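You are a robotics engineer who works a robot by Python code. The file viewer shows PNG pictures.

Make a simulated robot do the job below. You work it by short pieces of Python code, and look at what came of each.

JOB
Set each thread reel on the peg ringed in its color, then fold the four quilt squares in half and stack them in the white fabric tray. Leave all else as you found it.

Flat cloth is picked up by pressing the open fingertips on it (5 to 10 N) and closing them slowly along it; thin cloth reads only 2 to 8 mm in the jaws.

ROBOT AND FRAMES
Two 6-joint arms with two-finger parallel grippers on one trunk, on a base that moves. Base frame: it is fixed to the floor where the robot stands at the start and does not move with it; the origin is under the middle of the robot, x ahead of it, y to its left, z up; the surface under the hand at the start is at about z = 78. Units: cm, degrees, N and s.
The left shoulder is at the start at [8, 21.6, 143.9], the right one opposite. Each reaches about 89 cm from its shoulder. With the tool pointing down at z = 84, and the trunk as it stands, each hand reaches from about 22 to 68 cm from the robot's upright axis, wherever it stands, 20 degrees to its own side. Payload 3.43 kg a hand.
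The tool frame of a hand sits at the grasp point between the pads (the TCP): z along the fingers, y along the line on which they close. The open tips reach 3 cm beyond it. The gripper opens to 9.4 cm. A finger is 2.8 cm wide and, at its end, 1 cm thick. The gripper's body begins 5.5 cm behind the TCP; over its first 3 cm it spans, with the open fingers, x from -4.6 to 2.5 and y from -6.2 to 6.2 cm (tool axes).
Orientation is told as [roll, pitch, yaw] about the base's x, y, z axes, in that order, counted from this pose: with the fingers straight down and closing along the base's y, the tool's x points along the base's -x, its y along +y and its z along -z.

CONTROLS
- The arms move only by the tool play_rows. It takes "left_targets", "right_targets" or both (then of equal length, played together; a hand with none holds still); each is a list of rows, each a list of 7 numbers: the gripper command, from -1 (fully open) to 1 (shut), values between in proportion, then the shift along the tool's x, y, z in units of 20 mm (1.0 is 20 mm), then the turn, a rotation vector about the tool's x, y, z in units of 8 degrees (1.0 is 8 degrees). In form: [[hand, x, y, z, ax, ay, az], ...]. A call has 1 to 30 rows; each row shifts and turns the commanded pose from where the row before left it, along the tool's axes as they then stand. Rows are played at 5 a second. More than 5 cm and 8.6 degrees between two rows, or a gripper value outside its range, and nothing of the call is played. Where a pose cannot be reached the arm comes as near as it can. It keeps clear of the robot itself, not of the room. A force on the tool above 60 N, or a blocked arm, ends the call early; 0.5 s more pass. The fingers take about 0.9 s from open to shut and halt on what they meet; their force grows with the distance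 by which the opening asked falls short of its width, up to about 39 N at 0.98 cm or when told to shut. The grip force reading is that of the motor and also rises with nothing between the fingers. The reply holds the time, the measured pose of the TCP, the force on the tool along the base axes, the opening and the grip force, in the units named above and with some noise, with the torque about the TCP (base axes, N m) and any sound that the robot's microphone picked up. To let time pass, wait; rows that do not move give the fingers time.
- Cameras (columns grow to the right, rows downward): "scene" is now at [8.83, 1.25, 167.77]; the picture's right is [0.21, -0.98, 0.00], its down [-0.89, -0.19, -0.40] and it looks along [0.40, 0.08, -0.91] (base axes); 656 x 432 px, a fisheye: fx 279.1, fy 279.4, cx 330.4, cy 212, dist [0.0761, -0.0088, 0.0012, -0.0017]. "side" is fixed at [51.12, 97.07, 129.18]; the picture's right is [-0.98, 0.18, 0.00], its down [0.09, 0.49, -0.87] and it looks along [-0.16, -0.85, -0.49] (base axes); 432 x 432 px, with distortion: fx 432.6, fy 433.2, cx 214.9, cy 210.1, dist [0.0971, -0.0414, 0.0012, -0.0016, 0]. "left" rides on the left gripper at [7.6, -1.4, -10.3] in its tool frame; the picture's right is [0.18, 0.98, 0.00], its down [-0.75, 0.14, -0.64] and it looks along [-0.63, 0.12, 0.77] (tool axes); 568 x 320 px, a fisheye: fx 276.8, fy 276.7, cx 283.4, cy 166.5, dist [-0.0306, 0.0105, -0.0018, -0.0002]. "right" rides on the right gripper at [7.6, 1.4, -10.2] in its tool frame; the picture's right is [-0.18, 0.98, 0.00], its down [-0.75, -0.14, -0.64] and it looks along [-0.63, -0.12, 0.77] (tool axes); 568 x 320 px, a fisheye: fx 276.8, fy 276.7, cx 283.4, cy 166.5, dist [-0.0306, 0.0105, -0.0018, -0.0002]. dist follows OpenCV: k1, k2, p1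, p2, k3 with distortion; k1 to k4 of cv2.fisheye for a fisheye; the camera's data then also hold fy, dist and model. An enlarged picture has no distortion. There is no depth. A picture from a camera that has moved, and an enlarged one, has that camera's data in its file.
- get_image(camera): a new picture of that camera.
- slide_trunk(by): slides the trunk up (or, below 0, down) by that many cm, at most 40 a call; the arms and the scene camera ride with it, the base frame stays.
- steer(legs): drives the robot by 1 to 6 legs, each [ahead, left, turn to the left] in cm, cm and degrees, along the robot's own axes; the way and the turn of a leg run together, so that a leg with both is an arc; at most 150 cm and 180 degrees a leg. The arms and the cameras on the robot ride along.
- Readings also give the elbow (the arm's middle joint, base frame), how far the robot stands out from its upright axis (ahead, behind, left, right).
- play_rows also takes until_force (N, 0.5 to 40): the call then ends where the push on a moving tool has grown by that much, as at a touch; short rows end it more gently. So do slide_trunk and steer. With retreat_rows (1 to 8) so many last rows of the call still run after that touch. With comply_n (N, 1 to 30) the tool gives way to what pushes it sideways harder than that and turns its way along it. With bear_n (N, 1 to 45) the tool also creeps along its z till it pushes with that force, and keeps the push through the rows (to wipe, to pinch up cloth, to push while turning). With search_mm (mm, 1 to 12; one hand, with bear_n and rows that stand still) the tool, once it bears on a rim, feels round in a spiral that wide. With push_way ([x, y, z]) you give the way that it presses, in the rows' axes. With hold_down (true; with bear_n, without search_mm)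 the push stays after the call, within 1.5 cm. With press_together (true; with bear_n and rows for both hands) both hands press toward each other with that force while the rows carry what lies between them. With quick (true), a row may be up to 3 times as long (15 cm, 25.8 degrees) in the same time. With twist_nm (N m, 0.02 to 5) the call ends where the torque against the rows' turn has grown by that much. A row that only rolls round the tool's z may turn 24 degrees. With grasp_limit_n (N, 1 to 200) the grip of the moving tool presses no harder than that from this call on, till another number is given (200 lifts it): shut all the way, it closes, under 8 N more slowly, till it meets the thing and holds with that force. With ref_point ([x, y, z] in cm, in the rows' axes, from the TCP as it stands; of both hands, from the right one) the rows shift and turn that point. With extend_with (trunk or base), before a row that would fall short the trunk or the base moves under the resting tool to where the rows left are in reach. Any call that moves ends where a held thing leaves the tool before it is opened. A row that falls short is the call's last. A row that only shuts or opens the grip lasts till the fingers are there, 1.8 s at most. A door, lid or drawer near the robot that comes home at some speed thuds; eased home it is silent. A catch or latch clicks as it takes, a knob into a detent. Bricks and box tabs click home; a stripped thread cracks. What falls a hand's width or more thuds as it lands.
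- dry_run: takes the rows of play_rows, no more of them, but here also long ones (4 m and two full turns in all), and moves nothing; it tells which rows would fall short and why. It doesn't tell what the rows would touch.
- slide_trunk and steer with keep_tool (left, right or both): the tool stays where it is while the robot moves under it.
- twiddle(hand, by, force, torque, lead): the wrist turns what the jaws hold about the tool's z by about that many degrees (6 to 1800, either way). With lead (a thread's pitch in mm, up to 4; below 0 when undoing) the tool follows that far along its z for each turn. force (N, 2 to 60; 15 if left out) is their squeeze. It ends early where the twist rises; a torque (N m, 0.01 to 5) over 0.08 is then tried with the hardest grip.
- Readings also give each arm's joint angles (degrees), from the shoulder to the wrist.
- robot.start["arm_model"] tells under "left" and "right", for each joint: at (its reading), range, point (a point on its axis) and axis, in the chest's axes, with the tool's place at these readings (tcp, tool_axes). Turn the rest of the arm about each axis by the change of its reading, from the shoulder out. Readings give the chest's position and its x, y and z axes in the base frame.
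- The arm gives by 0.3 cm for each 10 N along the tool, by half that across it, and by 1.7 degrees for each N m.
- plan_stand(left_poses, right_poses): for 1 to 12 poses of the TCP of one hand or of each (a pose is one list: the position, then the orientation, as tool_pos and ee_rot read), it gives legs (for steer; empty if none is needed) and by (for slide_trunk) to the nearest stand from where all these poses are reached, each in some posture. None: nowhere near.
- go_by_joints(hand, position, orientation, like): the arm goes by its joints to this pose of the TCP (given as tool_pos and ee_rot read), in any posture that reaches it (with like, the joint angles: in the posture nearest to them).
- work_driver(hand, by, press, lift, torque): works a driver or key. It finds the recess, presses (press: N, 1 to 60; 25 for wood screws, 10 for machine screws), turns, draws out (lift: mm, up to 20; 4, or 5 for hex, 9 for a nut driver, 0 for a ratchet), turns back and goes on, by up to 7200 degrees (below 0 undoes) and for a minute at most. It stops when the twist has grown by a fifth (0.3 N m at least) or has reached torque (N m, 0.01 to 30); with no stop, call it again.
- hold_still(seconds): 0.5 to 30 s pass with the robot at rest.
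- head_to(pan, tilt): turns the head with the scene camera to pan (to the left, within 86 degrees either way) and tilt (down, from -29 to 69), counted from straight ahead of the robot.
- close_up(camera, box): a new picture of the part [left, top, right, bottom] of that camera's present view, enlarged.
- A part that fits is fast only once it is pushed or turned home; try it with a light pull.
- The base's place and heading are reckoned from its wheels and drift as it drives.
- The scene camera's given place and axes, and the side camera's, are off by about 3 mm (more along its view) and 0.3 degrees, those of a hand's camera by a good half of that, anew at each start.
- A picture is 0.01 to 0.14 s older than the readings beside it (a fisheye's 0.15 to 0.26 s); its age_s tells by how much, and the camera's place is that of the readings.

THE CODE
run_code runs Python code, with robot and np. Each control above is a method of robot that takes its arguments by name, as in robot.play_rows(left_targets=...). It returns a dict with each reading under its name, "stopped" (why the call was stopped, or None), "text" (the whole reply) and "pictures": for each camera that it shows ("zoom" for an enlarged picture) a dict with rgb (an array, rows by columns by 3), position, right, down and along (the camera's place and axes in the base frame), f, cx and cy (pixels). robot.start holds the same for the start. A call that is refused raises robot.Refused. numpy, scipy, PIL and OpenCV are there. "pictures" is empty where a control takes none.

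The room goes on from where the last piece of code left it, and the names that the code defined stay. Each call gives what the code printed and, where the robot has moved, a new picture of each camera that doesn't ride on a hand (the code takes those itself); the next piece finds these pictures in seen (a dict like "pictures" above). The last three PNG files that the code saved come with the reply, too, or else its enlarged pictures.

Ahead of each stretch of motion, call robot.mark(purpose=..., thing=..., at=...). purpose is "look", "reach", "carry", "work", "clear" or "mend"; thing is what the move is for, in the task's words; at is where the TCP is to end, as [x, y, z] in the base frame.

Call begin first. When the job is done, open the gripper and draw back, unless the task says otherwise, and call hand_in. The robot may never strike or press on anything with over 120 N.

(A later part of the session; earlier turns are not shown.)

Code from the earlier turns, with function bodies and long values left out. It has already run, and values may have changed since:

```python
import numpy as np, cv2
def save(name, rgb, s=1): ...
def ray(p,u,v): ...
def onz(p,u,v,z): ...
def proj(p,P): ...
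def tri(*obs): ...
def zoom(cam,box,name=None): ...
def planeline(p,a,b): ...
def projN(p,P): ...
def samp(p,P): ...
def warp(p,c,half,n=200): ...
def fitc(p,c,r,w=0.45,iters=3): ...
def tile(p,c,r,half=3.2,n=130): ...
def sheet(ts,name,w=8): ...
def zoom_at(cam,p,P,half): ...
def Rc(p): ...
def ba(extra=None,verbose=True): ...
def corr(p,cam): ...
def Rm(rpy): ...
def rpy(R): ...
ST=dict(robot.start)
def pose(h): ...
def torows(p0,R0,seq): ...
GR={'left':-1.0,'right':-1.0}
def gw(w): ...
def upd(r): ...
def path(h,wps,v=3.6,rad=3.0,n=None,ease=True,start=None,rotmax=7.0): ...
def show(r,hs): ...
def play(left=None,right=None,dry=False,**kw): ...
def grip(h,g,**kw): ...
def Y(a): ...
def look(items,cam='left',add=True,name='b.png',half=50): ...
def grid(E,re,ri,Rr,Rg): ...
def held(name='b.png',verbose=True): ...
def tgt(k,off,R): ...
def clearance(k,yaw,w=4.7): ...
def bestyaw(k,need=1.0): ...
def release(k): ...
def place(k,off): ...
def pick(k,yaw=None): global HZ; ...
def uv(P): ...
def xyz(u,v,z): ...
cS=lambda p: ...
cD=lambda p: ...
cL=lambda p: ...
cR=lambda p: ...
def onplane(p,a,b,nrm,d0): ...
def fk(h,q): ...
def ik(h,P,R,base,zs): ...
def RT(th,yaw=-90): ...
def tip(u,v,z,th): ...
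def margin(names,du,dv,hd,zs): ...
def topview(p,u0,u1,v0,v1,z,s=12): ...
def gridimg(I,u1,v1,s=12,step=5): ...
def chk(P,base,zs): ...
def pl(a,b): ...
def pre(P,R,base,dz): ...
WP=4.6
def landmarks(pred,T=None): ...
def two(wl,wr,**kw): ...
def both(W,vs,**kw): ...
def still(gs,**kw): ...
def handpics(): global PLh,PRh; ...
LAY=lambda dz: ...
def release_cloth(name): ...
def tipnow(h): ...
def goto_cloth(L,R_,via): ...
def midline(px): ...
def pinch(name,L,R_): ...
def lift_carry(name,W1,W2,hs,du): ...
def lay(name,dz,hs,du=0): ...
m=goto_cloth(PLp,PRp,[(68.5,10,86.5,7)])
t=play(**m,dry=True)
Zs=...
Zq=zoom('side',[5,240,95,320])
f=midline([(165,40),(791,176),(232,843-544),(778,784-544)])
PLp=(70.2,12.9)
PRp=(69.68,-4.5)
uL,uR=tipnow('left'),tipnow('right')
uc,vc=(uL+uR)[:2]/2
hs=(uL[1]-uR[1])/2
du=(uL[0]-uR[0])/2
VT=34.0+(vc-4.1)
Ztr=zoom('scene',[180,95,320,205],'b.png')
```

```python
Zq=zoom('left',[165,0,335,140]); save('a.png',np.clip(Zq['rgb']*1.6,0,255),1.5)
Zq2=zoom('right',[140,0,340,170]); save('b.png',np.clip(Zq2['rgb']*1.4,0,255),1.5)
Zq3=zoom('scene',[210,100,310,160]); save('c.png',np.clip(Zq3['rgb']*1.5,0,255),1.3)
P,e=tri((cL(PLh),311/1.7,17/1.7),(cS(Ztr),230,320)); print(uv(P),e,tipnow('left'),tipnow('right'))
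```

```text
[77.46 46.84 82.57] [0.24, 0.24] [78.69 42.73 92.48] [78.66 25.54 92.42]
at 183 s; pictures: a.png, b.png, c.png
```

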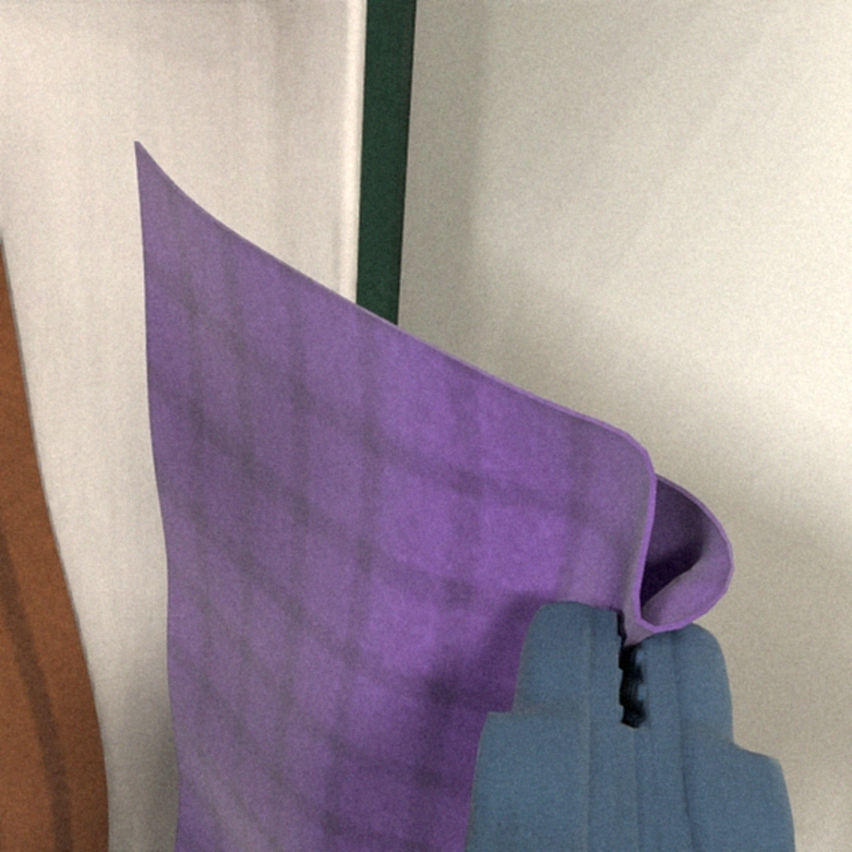

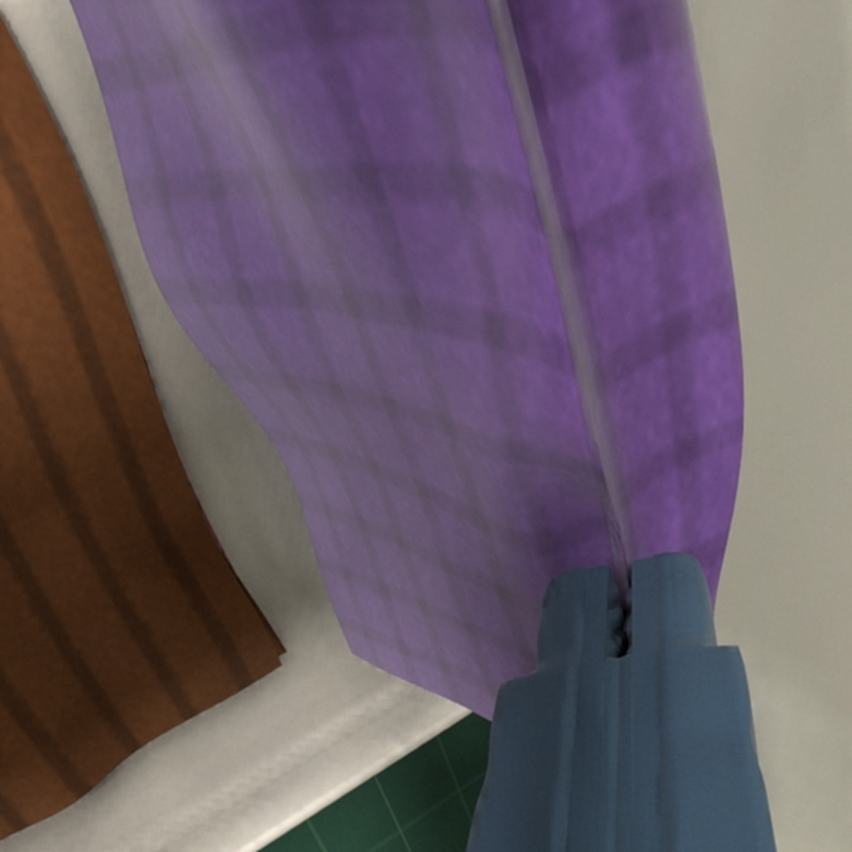

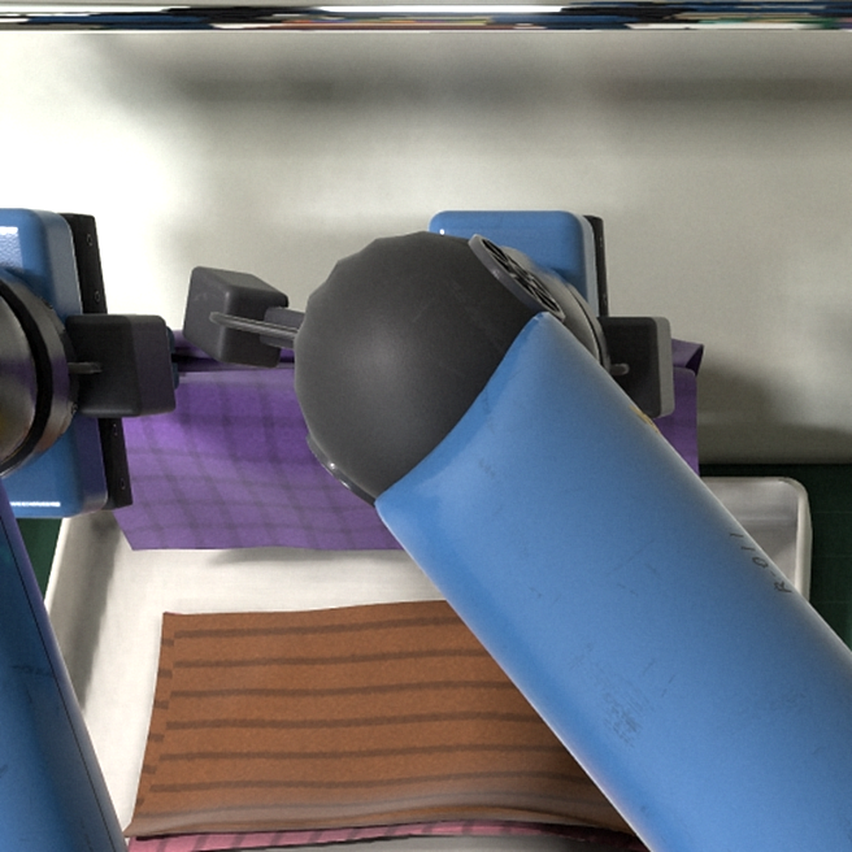

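```python
def layW(name,W,hs):
    m=both(W,((0,hs),(0,-hs)),v=1.2,rad=1.5,rotmax=3)
    t=play(**m,dry=True); assert t.strip()=='every row is in reach',t
    robot.mark(purpose='carry',thing=name+' quilt square',at=list(map(float,m['left'][-1][0])))
    play(**m); handpics(); return zoom('side',[0,220,170,400],'b.png')
Zs=layW('purple',[(78.3,VT,89.7,44,1.0),(75.4,VT,88.3,39,1.0),(71.6,VT,85.3,32,1.0),(68.6,VT,82.6,26,1.0),(66.9,VT,80.8,22,1.0)],hs)
```

```text
t=186.6 stop=None | l p=[61.27 48.86 83.54] rpy=[ 22.1   0.1 -84.2] F=[ 0.  -1.7  1.2] w=0.18 gf=10.2 | r p=[62.9  31.81 83.53] rpy=[ 22.2   0.1 -84.7] F=[1.7 1.9 1.1] w=0.21 gf=21.4
at 187 s; pictures: scene, side, a.png, b.png
```

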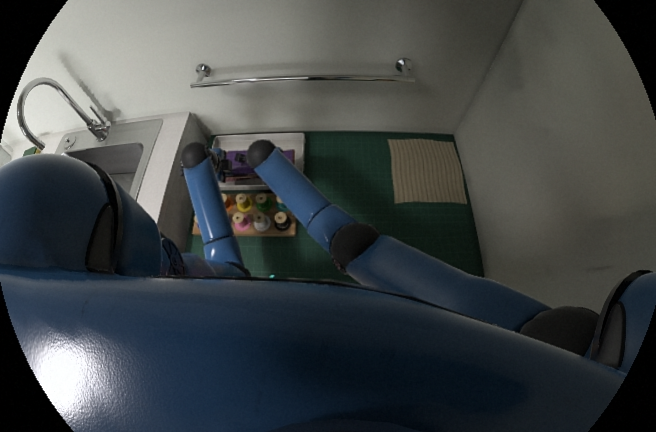

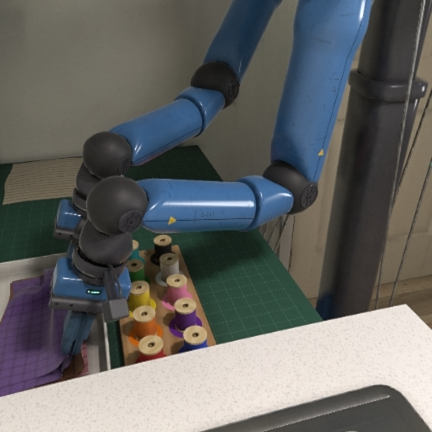

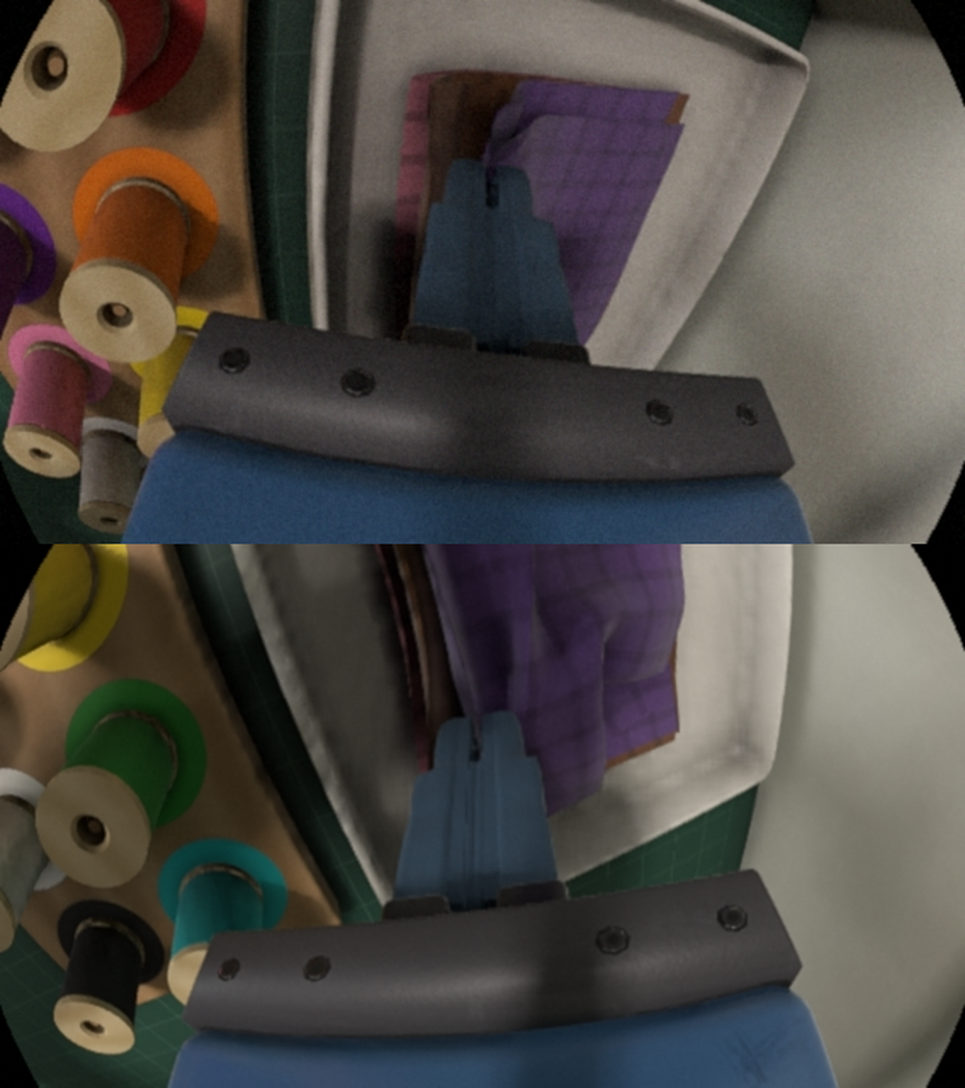

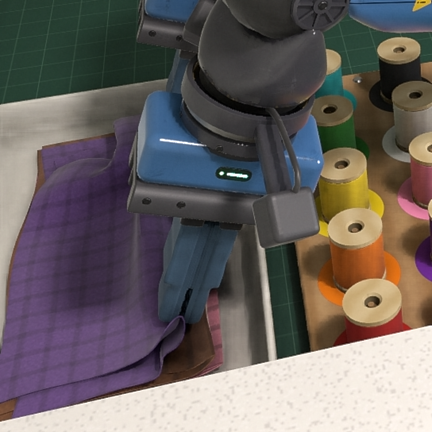

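```python
Zq=zoom('left',[240,20,420,200]); save('a.png',np.clip(Zq['rgb']*1.6,0,255),1.5)
Zq2=zoom('right',[230,0,420,190]); save('b.png',np.clip(Zq2['rgb']*1.6,0,255),1.5)
Zq3=zoom('side',[0,260,100,400]); save('c.png',np.clip(Zq3['rgb']*1.5,0,255),2)
```

```text
at 187 s; pictures: a.png, b.png, c.png
```

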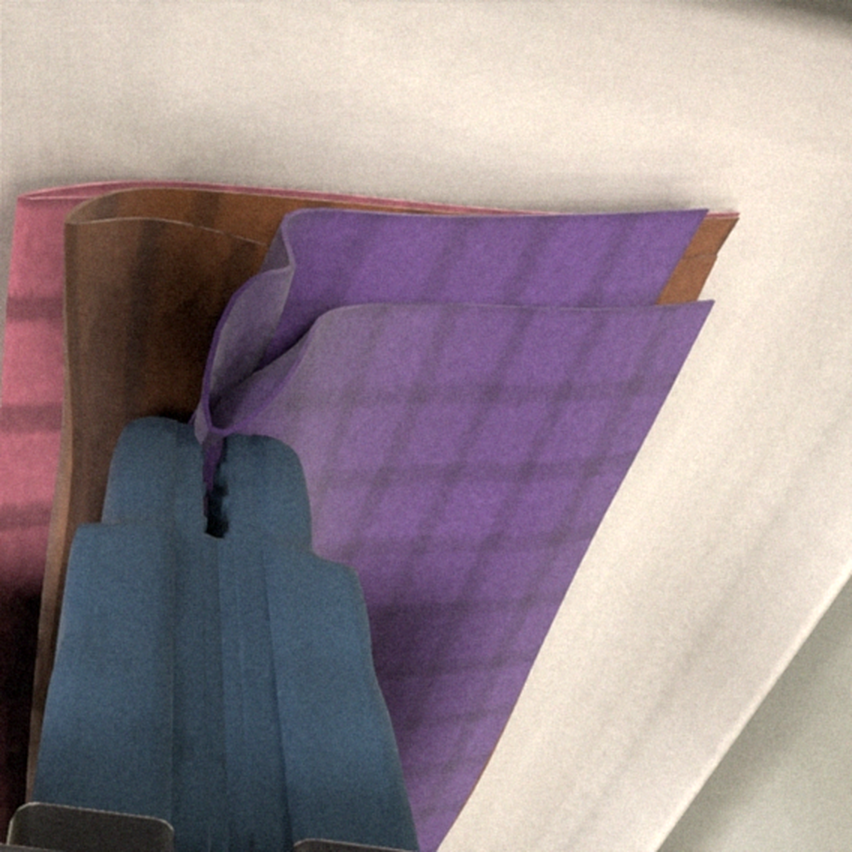

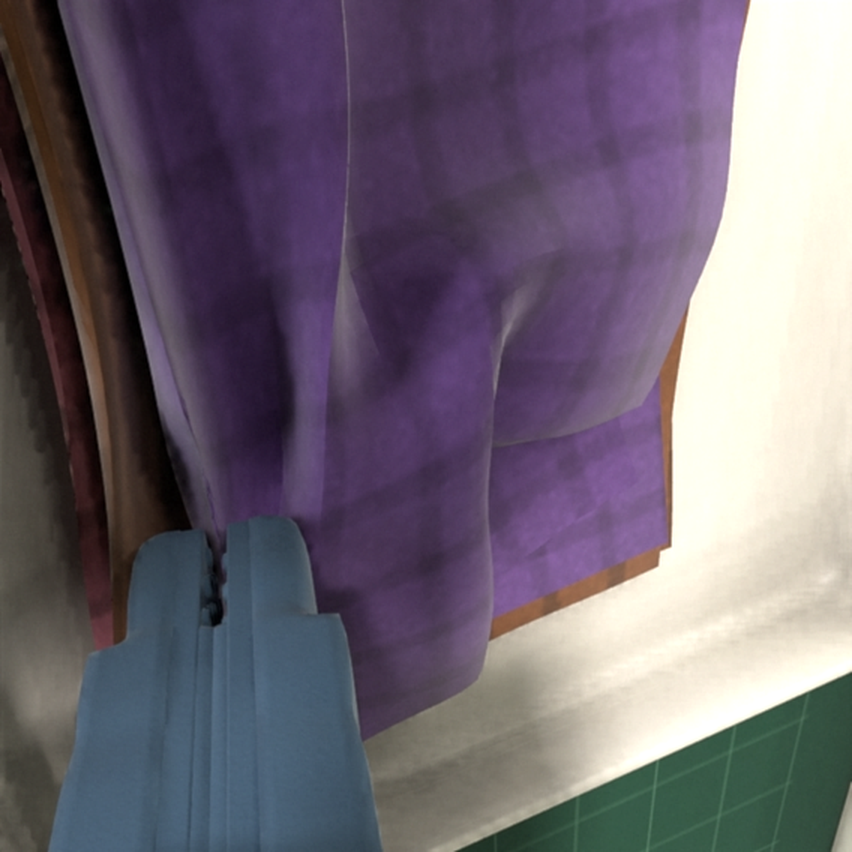

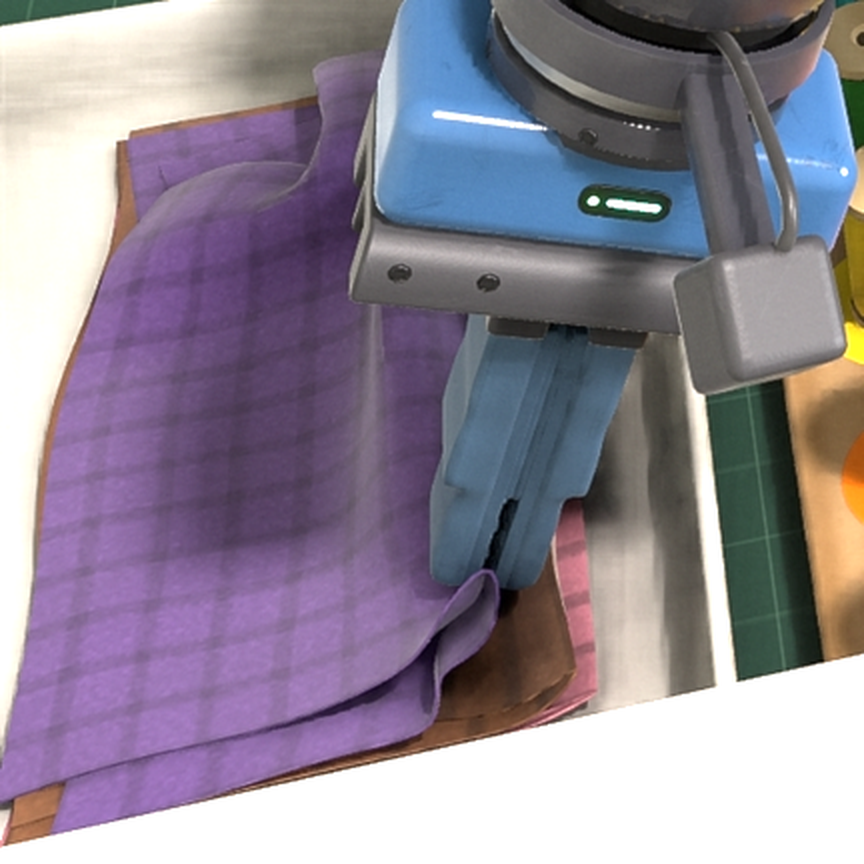

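```python
Zq=zoom('scene',[255,130,315,190]); save('a.png',np.clip(Zq['rgb']*1.7,0,255),1.3)
Zq2=zoom('right',[335,60,415,140]); save('b.png',np.clip(Zq2['rgb']*1.9,0,255),1.5)
Zq3=zoom('side',[0,265,60,325]); save('c.png',np.clip(Zq3['rgb']*1.6,0,255),2)
```

```text
at 187 s; pictures: a.png, b.png, c.png
```

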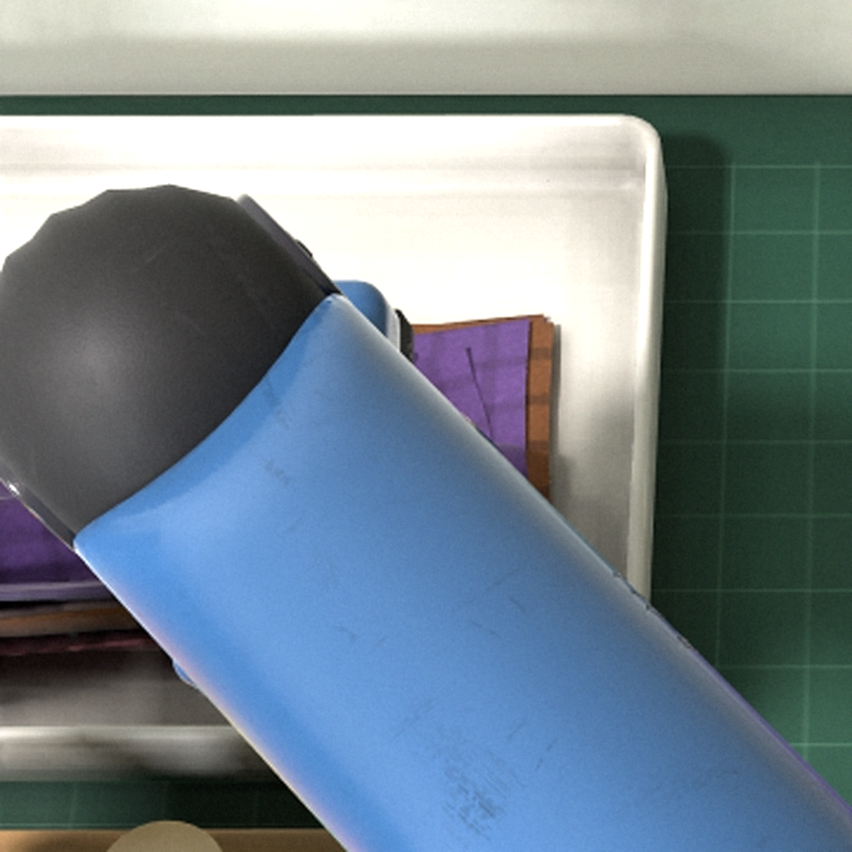

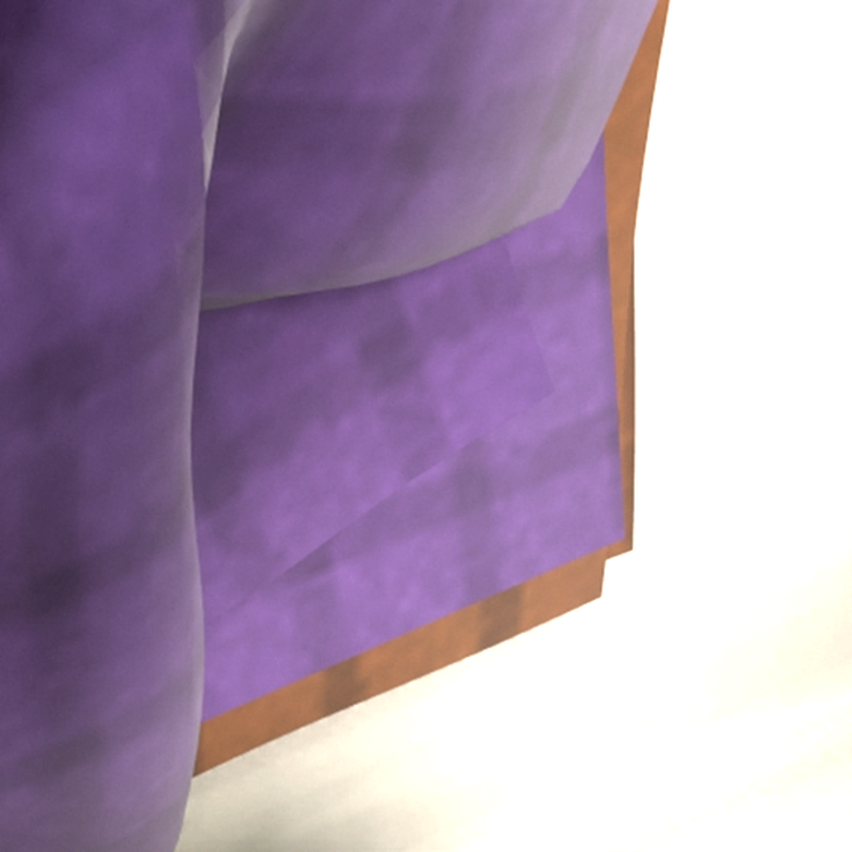

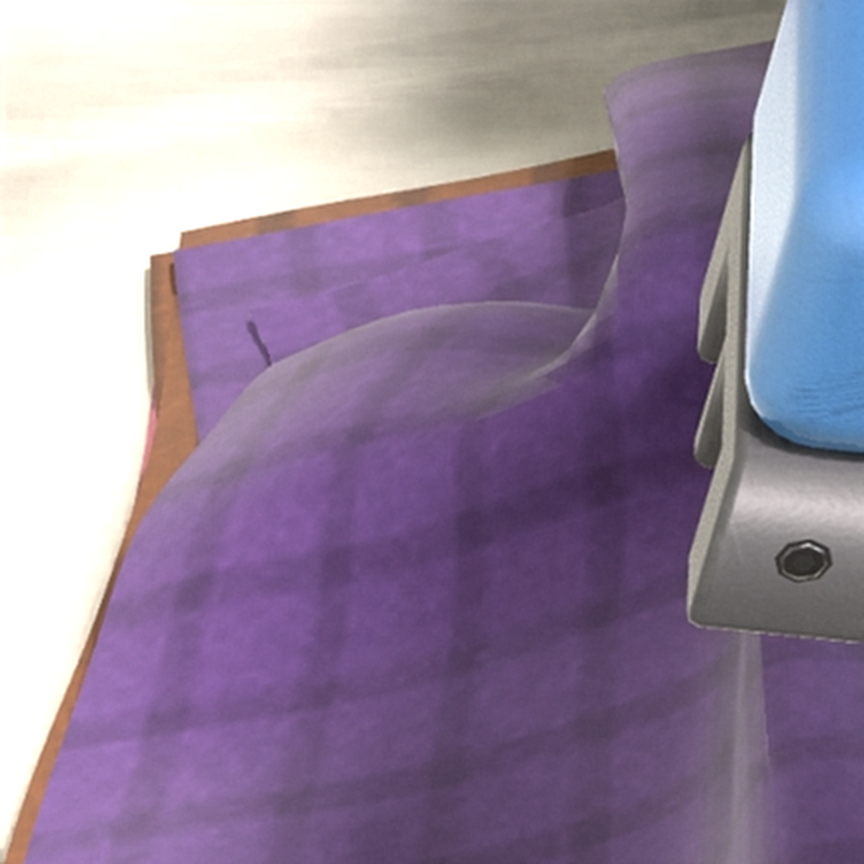

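```python
m=both([(66.0,VT,80.8,28,1.0)],((0,hs-0.1),(0,-hs+0.1)),v=0.6,rotmax=2.5)
t=play(**m,dry=True); assert t.strip()=='every row is in reach',t
robot.mark(purpose='carry',thing='purple quilt square',at=list(map(float,m['left'][-1][0])))
play(**m)
release_cloth('purple')
m=both([(64.3,VT,82.6,27,gw(2.2)),(63.8,VT,86.5,24,gw(2.2))],((0,hs),(0,-hs)),v=1.4,rad=1.5)
play(**m); handpics()
Zq3=zoom('side',[0,255,130,400]); save('b.png',np.clip(Zq3['rgb']*1.4,0,255),2)
```

```text
t=187.9 stop=None | l p=[60.12 48.79 83.45] rpy=[ 28.   -0.3 -84.4] F=[-0.6 -1.5  2. ] w=0.18 gf=10.0 | r p=[61.81 31.83 83.44] rpy=[ 27.7  -0.1 -84.1] F=[1.8 3.3 0.5] w=0.21 gf=21.1
t=188.9 stop=None | l p=[60.15 48.81 83.51] rpy=[ 27.9  -0.3 -84.4] F=[-0.8 -0.1  2.2] w=2.18 gf=0.0 | r p=[61.85 31.73 83.49] rpy=[ 27.6  -0.1 -84.1] F=[2.9 2.2 0.2] w=2.21 gf=0.0
t=190.6 stop=None | l p=[58.07 48.68 89.18] rpy=[ 24.1   0.2 -84.4] F=[-0.7 -0.4  0. ] w=2.18 gf=0.1 | r p=[59.76 31.59 89.19] rpy=[ 24.3   0.1 -84.4] F=[ 2.1  1.4 -1.7] w=2.21 gf=0.1
at 191 s; pictures: scene, side, a.png, b.png
```

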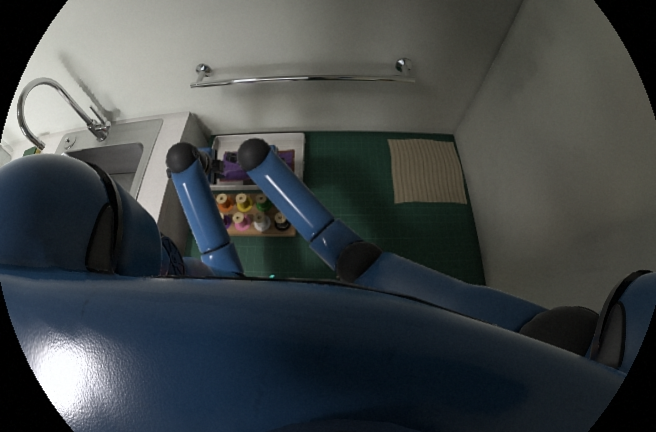

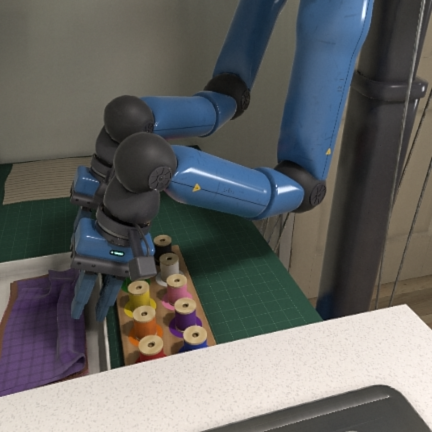

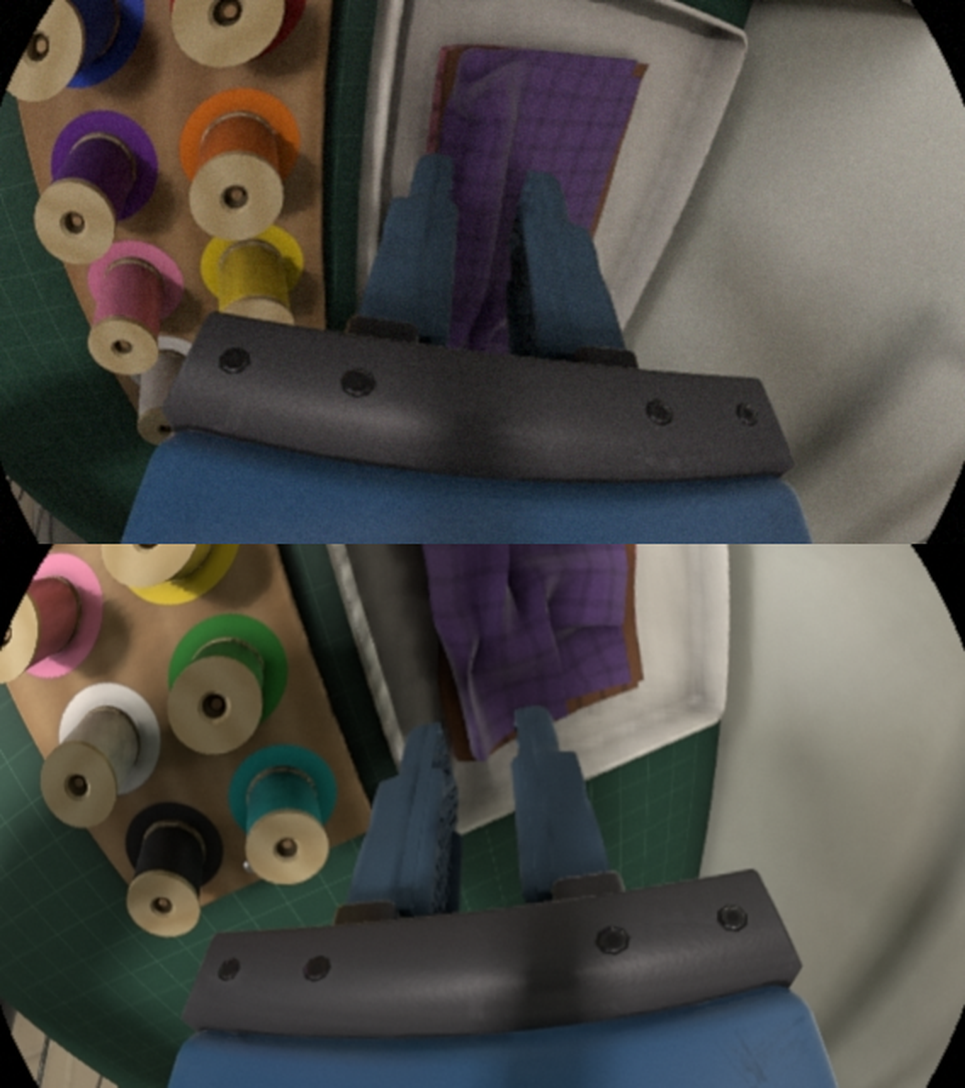

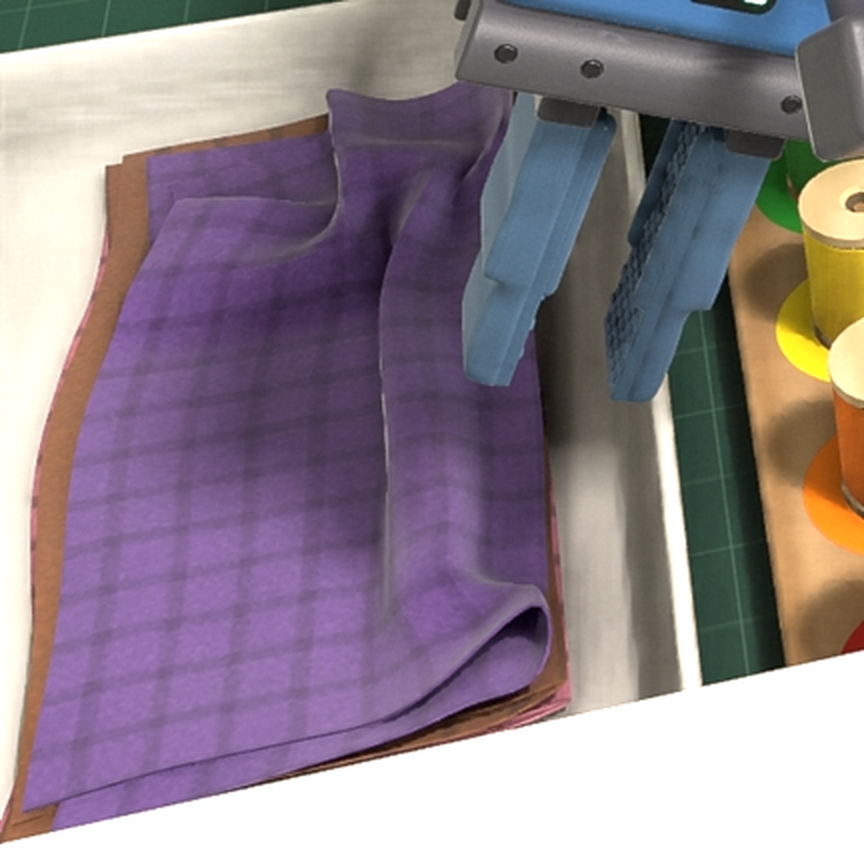

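```python
Zq=zoom('left',[225,10,425,210]); save('a.png',np.clip(Zq['rgb']*1.7,0,255),1.5)
Zq2=zoom('right',[235,0,395,150]); save('b.png',np.clip(Zq2['rgb']*1.8,0,255),1.5)
Zq4=zoom('scene',[212,130,312,190]); save('c.png',np.clip(Zq4['rgb']*1.7,0,255),1.3)
```

```text
at 191 s; pictures: a.png, b.png, c.png
```

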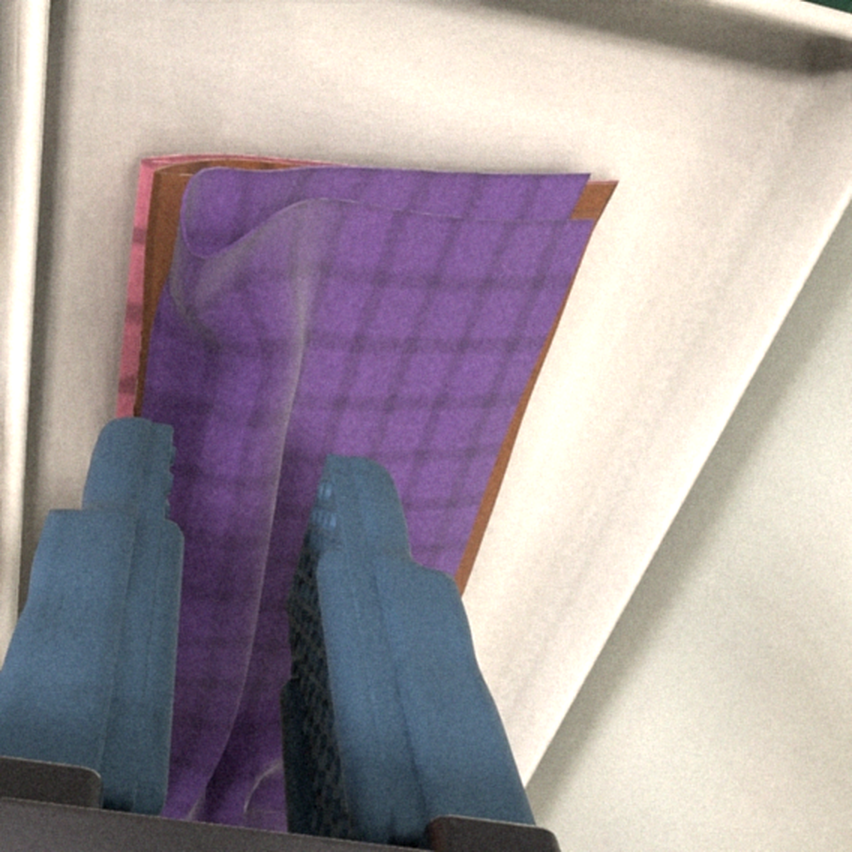

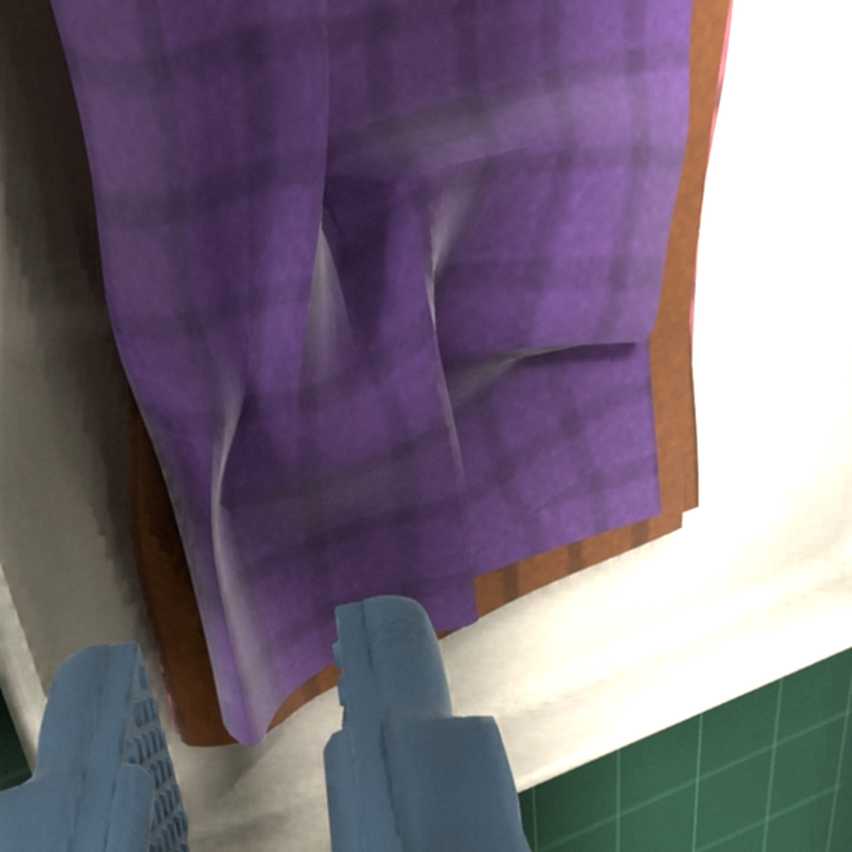

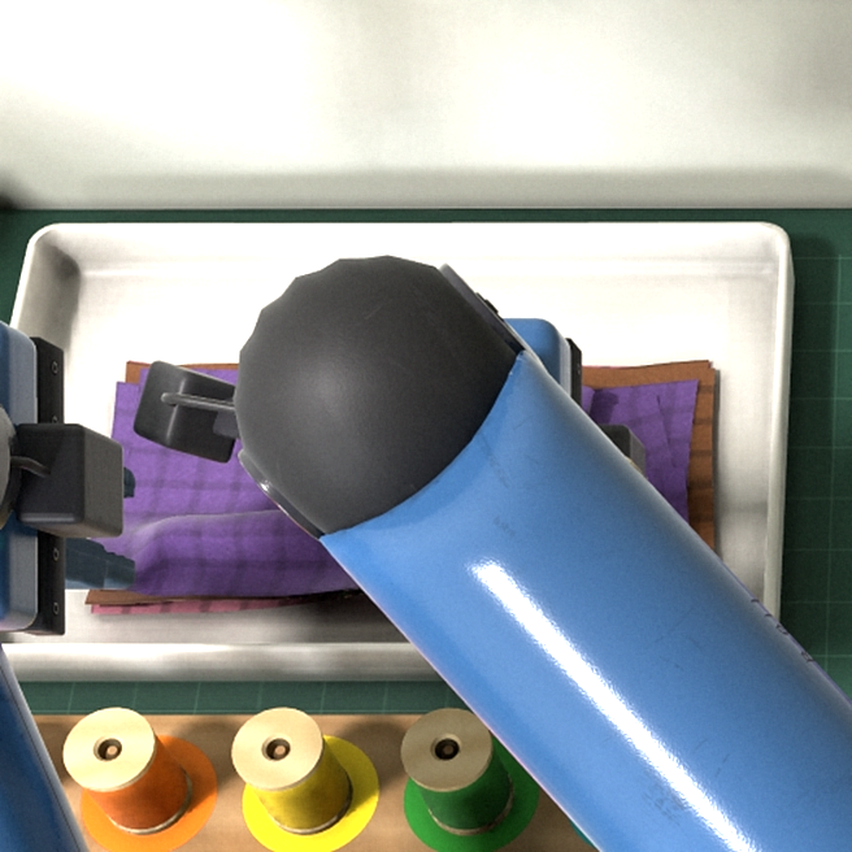

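```python
for nm,a,b in[('hump far',(178,199),(652,342)),('ridge right',(330,91),(478,621)),('corner bottom',(148,157),(660,515))]:
    P,e=tri((cD(Zq3),a[0]/2,a[1]/2),(cR(Zq2),b[0]/1.5,b[1]/1.5)); print(nm,uv(P),e)
for nm,a,b in[('top corner L',(23,809),(595,221)),('loop top',(535,600),(190,250))]:
    P,e=tri((cD(Zq3),a[0]/2,a[1]/2),(cL(Zq),b[0]/1.5,b[1]/1.5)); print(nm,uv(P),e)
o,n=planeline(cD(Zq3),(381/2,300/2),(387/2,560/2))
print('crest',[uv(onplane(cL(Zq),a/1.5,b/1.5,n,o@n)) for a,b in[(285,440),(265,580),(245,700)]])
sl=path('left',[(*tip(68.3,38,86.0,0),gw(3.6))],v=2.5,rotmax=5)
sr=path('right',[(*tip(65,12,90,22),gw(3.0)),(*tip(67,-29,92,14),gw(WP))],v=3.8,rad=6)
n_=len(sr); sl=path('left',[(*tip(68.3,38,86.0,0),gw(3.6))],n=n_)
t=play(left=sl,right=sr,dry=True); print(t)
if t.strip()=='every row is in reach':
    robot.mark(purpose='mend',thing='purple quilt square',at=list(map(float,sl[-1][0])))
    play(left=sl,right=sr)
    PLh=robot.get_image(camera='left')['pictures']['left']; save('a.png',np.clip(PLh['rgb']*1.5,0,255),2)
    Ztr=zoom('scene',[212,130,312,195]); save('c.png',gridimg(np.clip(topview(cS(Ztr),60,82,17,52,79.6,26)*1.6,0,255).astype(np.uint8),82,52,26))
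    Zq3=zoom('side',[0,255,130,400]); save('b.png',np.clip(Zq3['rgb']*1.4,0,255),2)
```

```text
hump far [74.48 26.32 80.61] [0.17, 0.17]
ridge right [70.49 22.4  80.71] [0.18, 0.18]
corner bottom [75.84 22.31 79.33] [0.15, 0.15]
top corner L [76.53 45.77 79.02] [0.04, 0.04]
loop top [65.   44.98 81.09] [0.12, 0.12]
crest [array([68.66, 40.5 , 79.91]), array([68.66, 36.86, 80.55]), array([68.7 , 33.06, 81.  ])]
every row is in reach
t=194.4 stop=None | l p=[64.08 44.58 88.85] rpy=[  1.    0.2 -84.3] F=[ 0.1 -0.1 -0.9] w=3.56 gf=0.0 | r p=[ 68.74 -22.39  95.23] rpy=[ 13.8   0.  -84.3] F=[ 1.   1.2 -0.6] w=4.71 gf=0.0
at 194 s; pictures: scene, side, a.png, c.png, b.png
```

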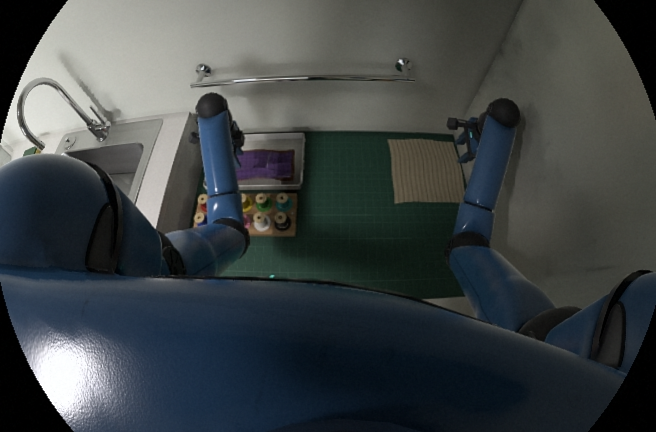

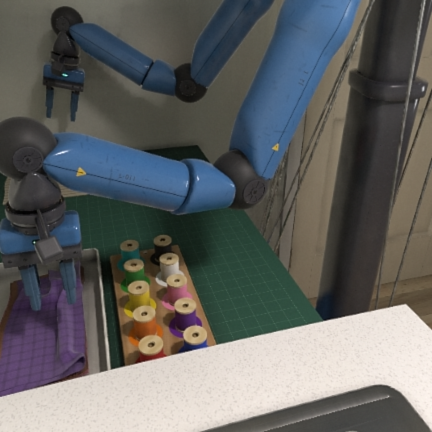

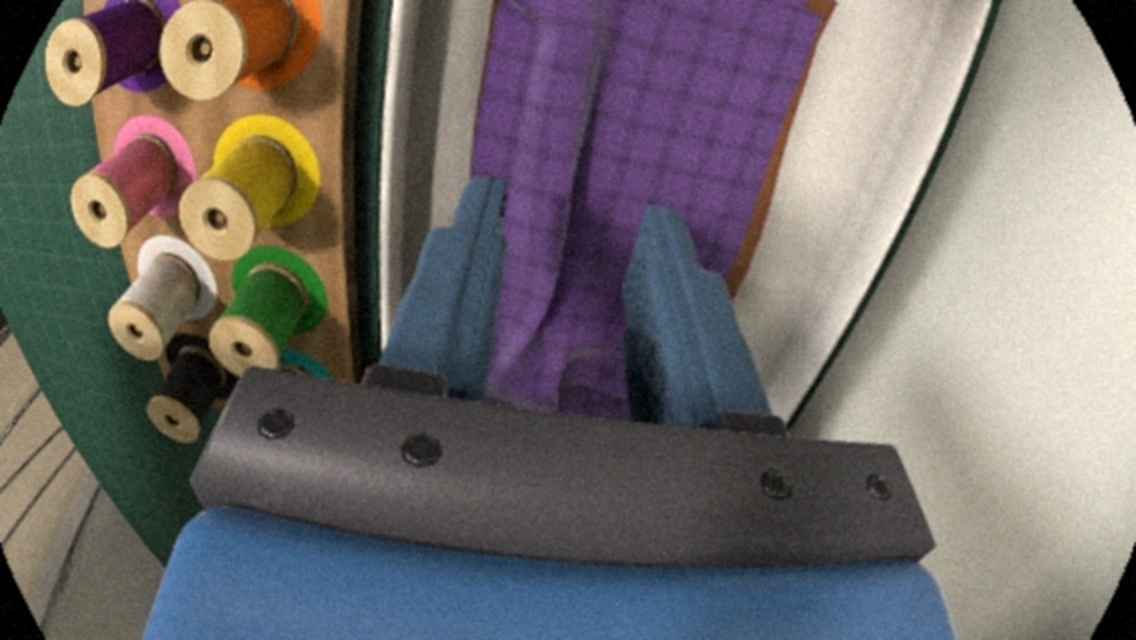

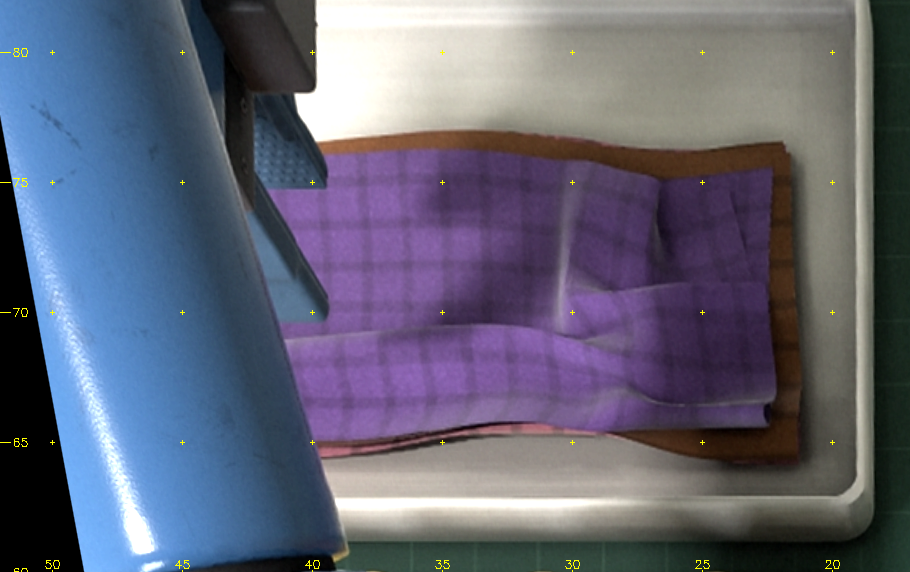

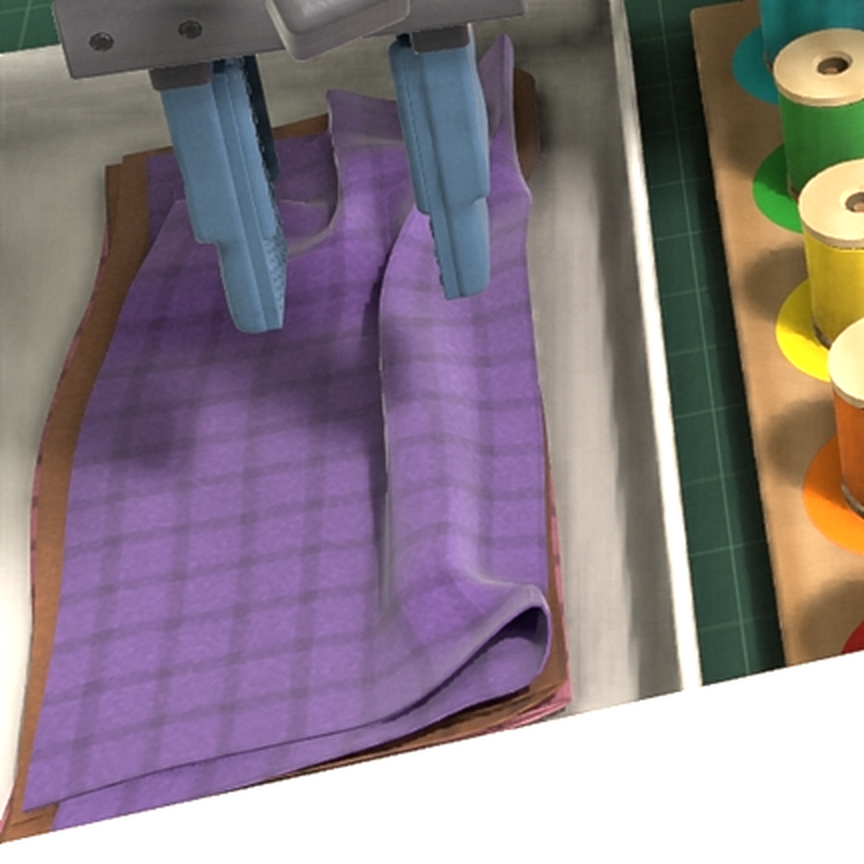

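```python
def spread(u,v,w0,w1,R=None,shift=(0,0),F=4,via=None,up=83.5):
    R=RT(0) if R is None else R
    P=lambda z,s=0: xyz(u+s*shift[0],v+s*shift[1],z)-3*R[:,2]
    robot.mark(purpose='mend',thing='purple quilt square',at=list(map(float,P(79.3))))
    m=path('left',(via or [])+[(P(82.8),R,gw(w0)),(P(79.6),R,gw(w0))],v=1.6,rad=1.5)
    t=play(left=m,dry=True); assert t.strip()=='every row is in reach',t
    r=play(left=m); assert not r['stopped']
    k=int(round((w1-w0)/0.4)); d=R.T@xyz(shift[0],shift[1],0)/2/k
    rows=[[gw(w0),0,0,0,0,0,0]]*4+[[gw(w),float(d[0]),float(d[1]),0,0,0,0] for w in np.linspace(w0,w1,k+1)[1:]]+[[gw(w1),0,0,0,0,0,0]]
    r=upd(robot.play_rows(left_targets=rows,bear_n=F)); GR['left']=gw(w1); show(r,['left']); print(tipnow('left'))
    save('a.png',np.clip(robot.get_image(camera='left')['pictures']['left']['rgb']*1.5,0,255),2)
def view():
    global Ztr,Zq3
    Ztr=zoom('scene',[212,130,312,195]); save('c.png',gridimg(np.clip(topview(cS(Ztr),60,82,17,52,79.6,26)*1.6,0,255).astype(np.uint8),82,52,26))
    Zq3=zoom('side',[0,255,130,400]); save('b.png',np.clip(Zq3['rgb']*1.4,0,255),2)
spread(68.6,34.0,3.2,5.6); view()
```

```text
t=196.1 stop=None | l p=[64.99 40.57 82.64] rpy=[ -0.1  -0.2 -84.3] F=[0.3 0.2 0.6] w=3.25 gf=0.1
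t=198.8 stop=None | l p=[64.98 40.53 81.76] rpy=[ -0.1  -0.2 -84.3] F=[-0.1 -0.2  2.7] w=5.54 gf=0.1
[68.64 33.94 78.76]
at 199 s; pictures: scene, side, a.png, c.png, b.png
```

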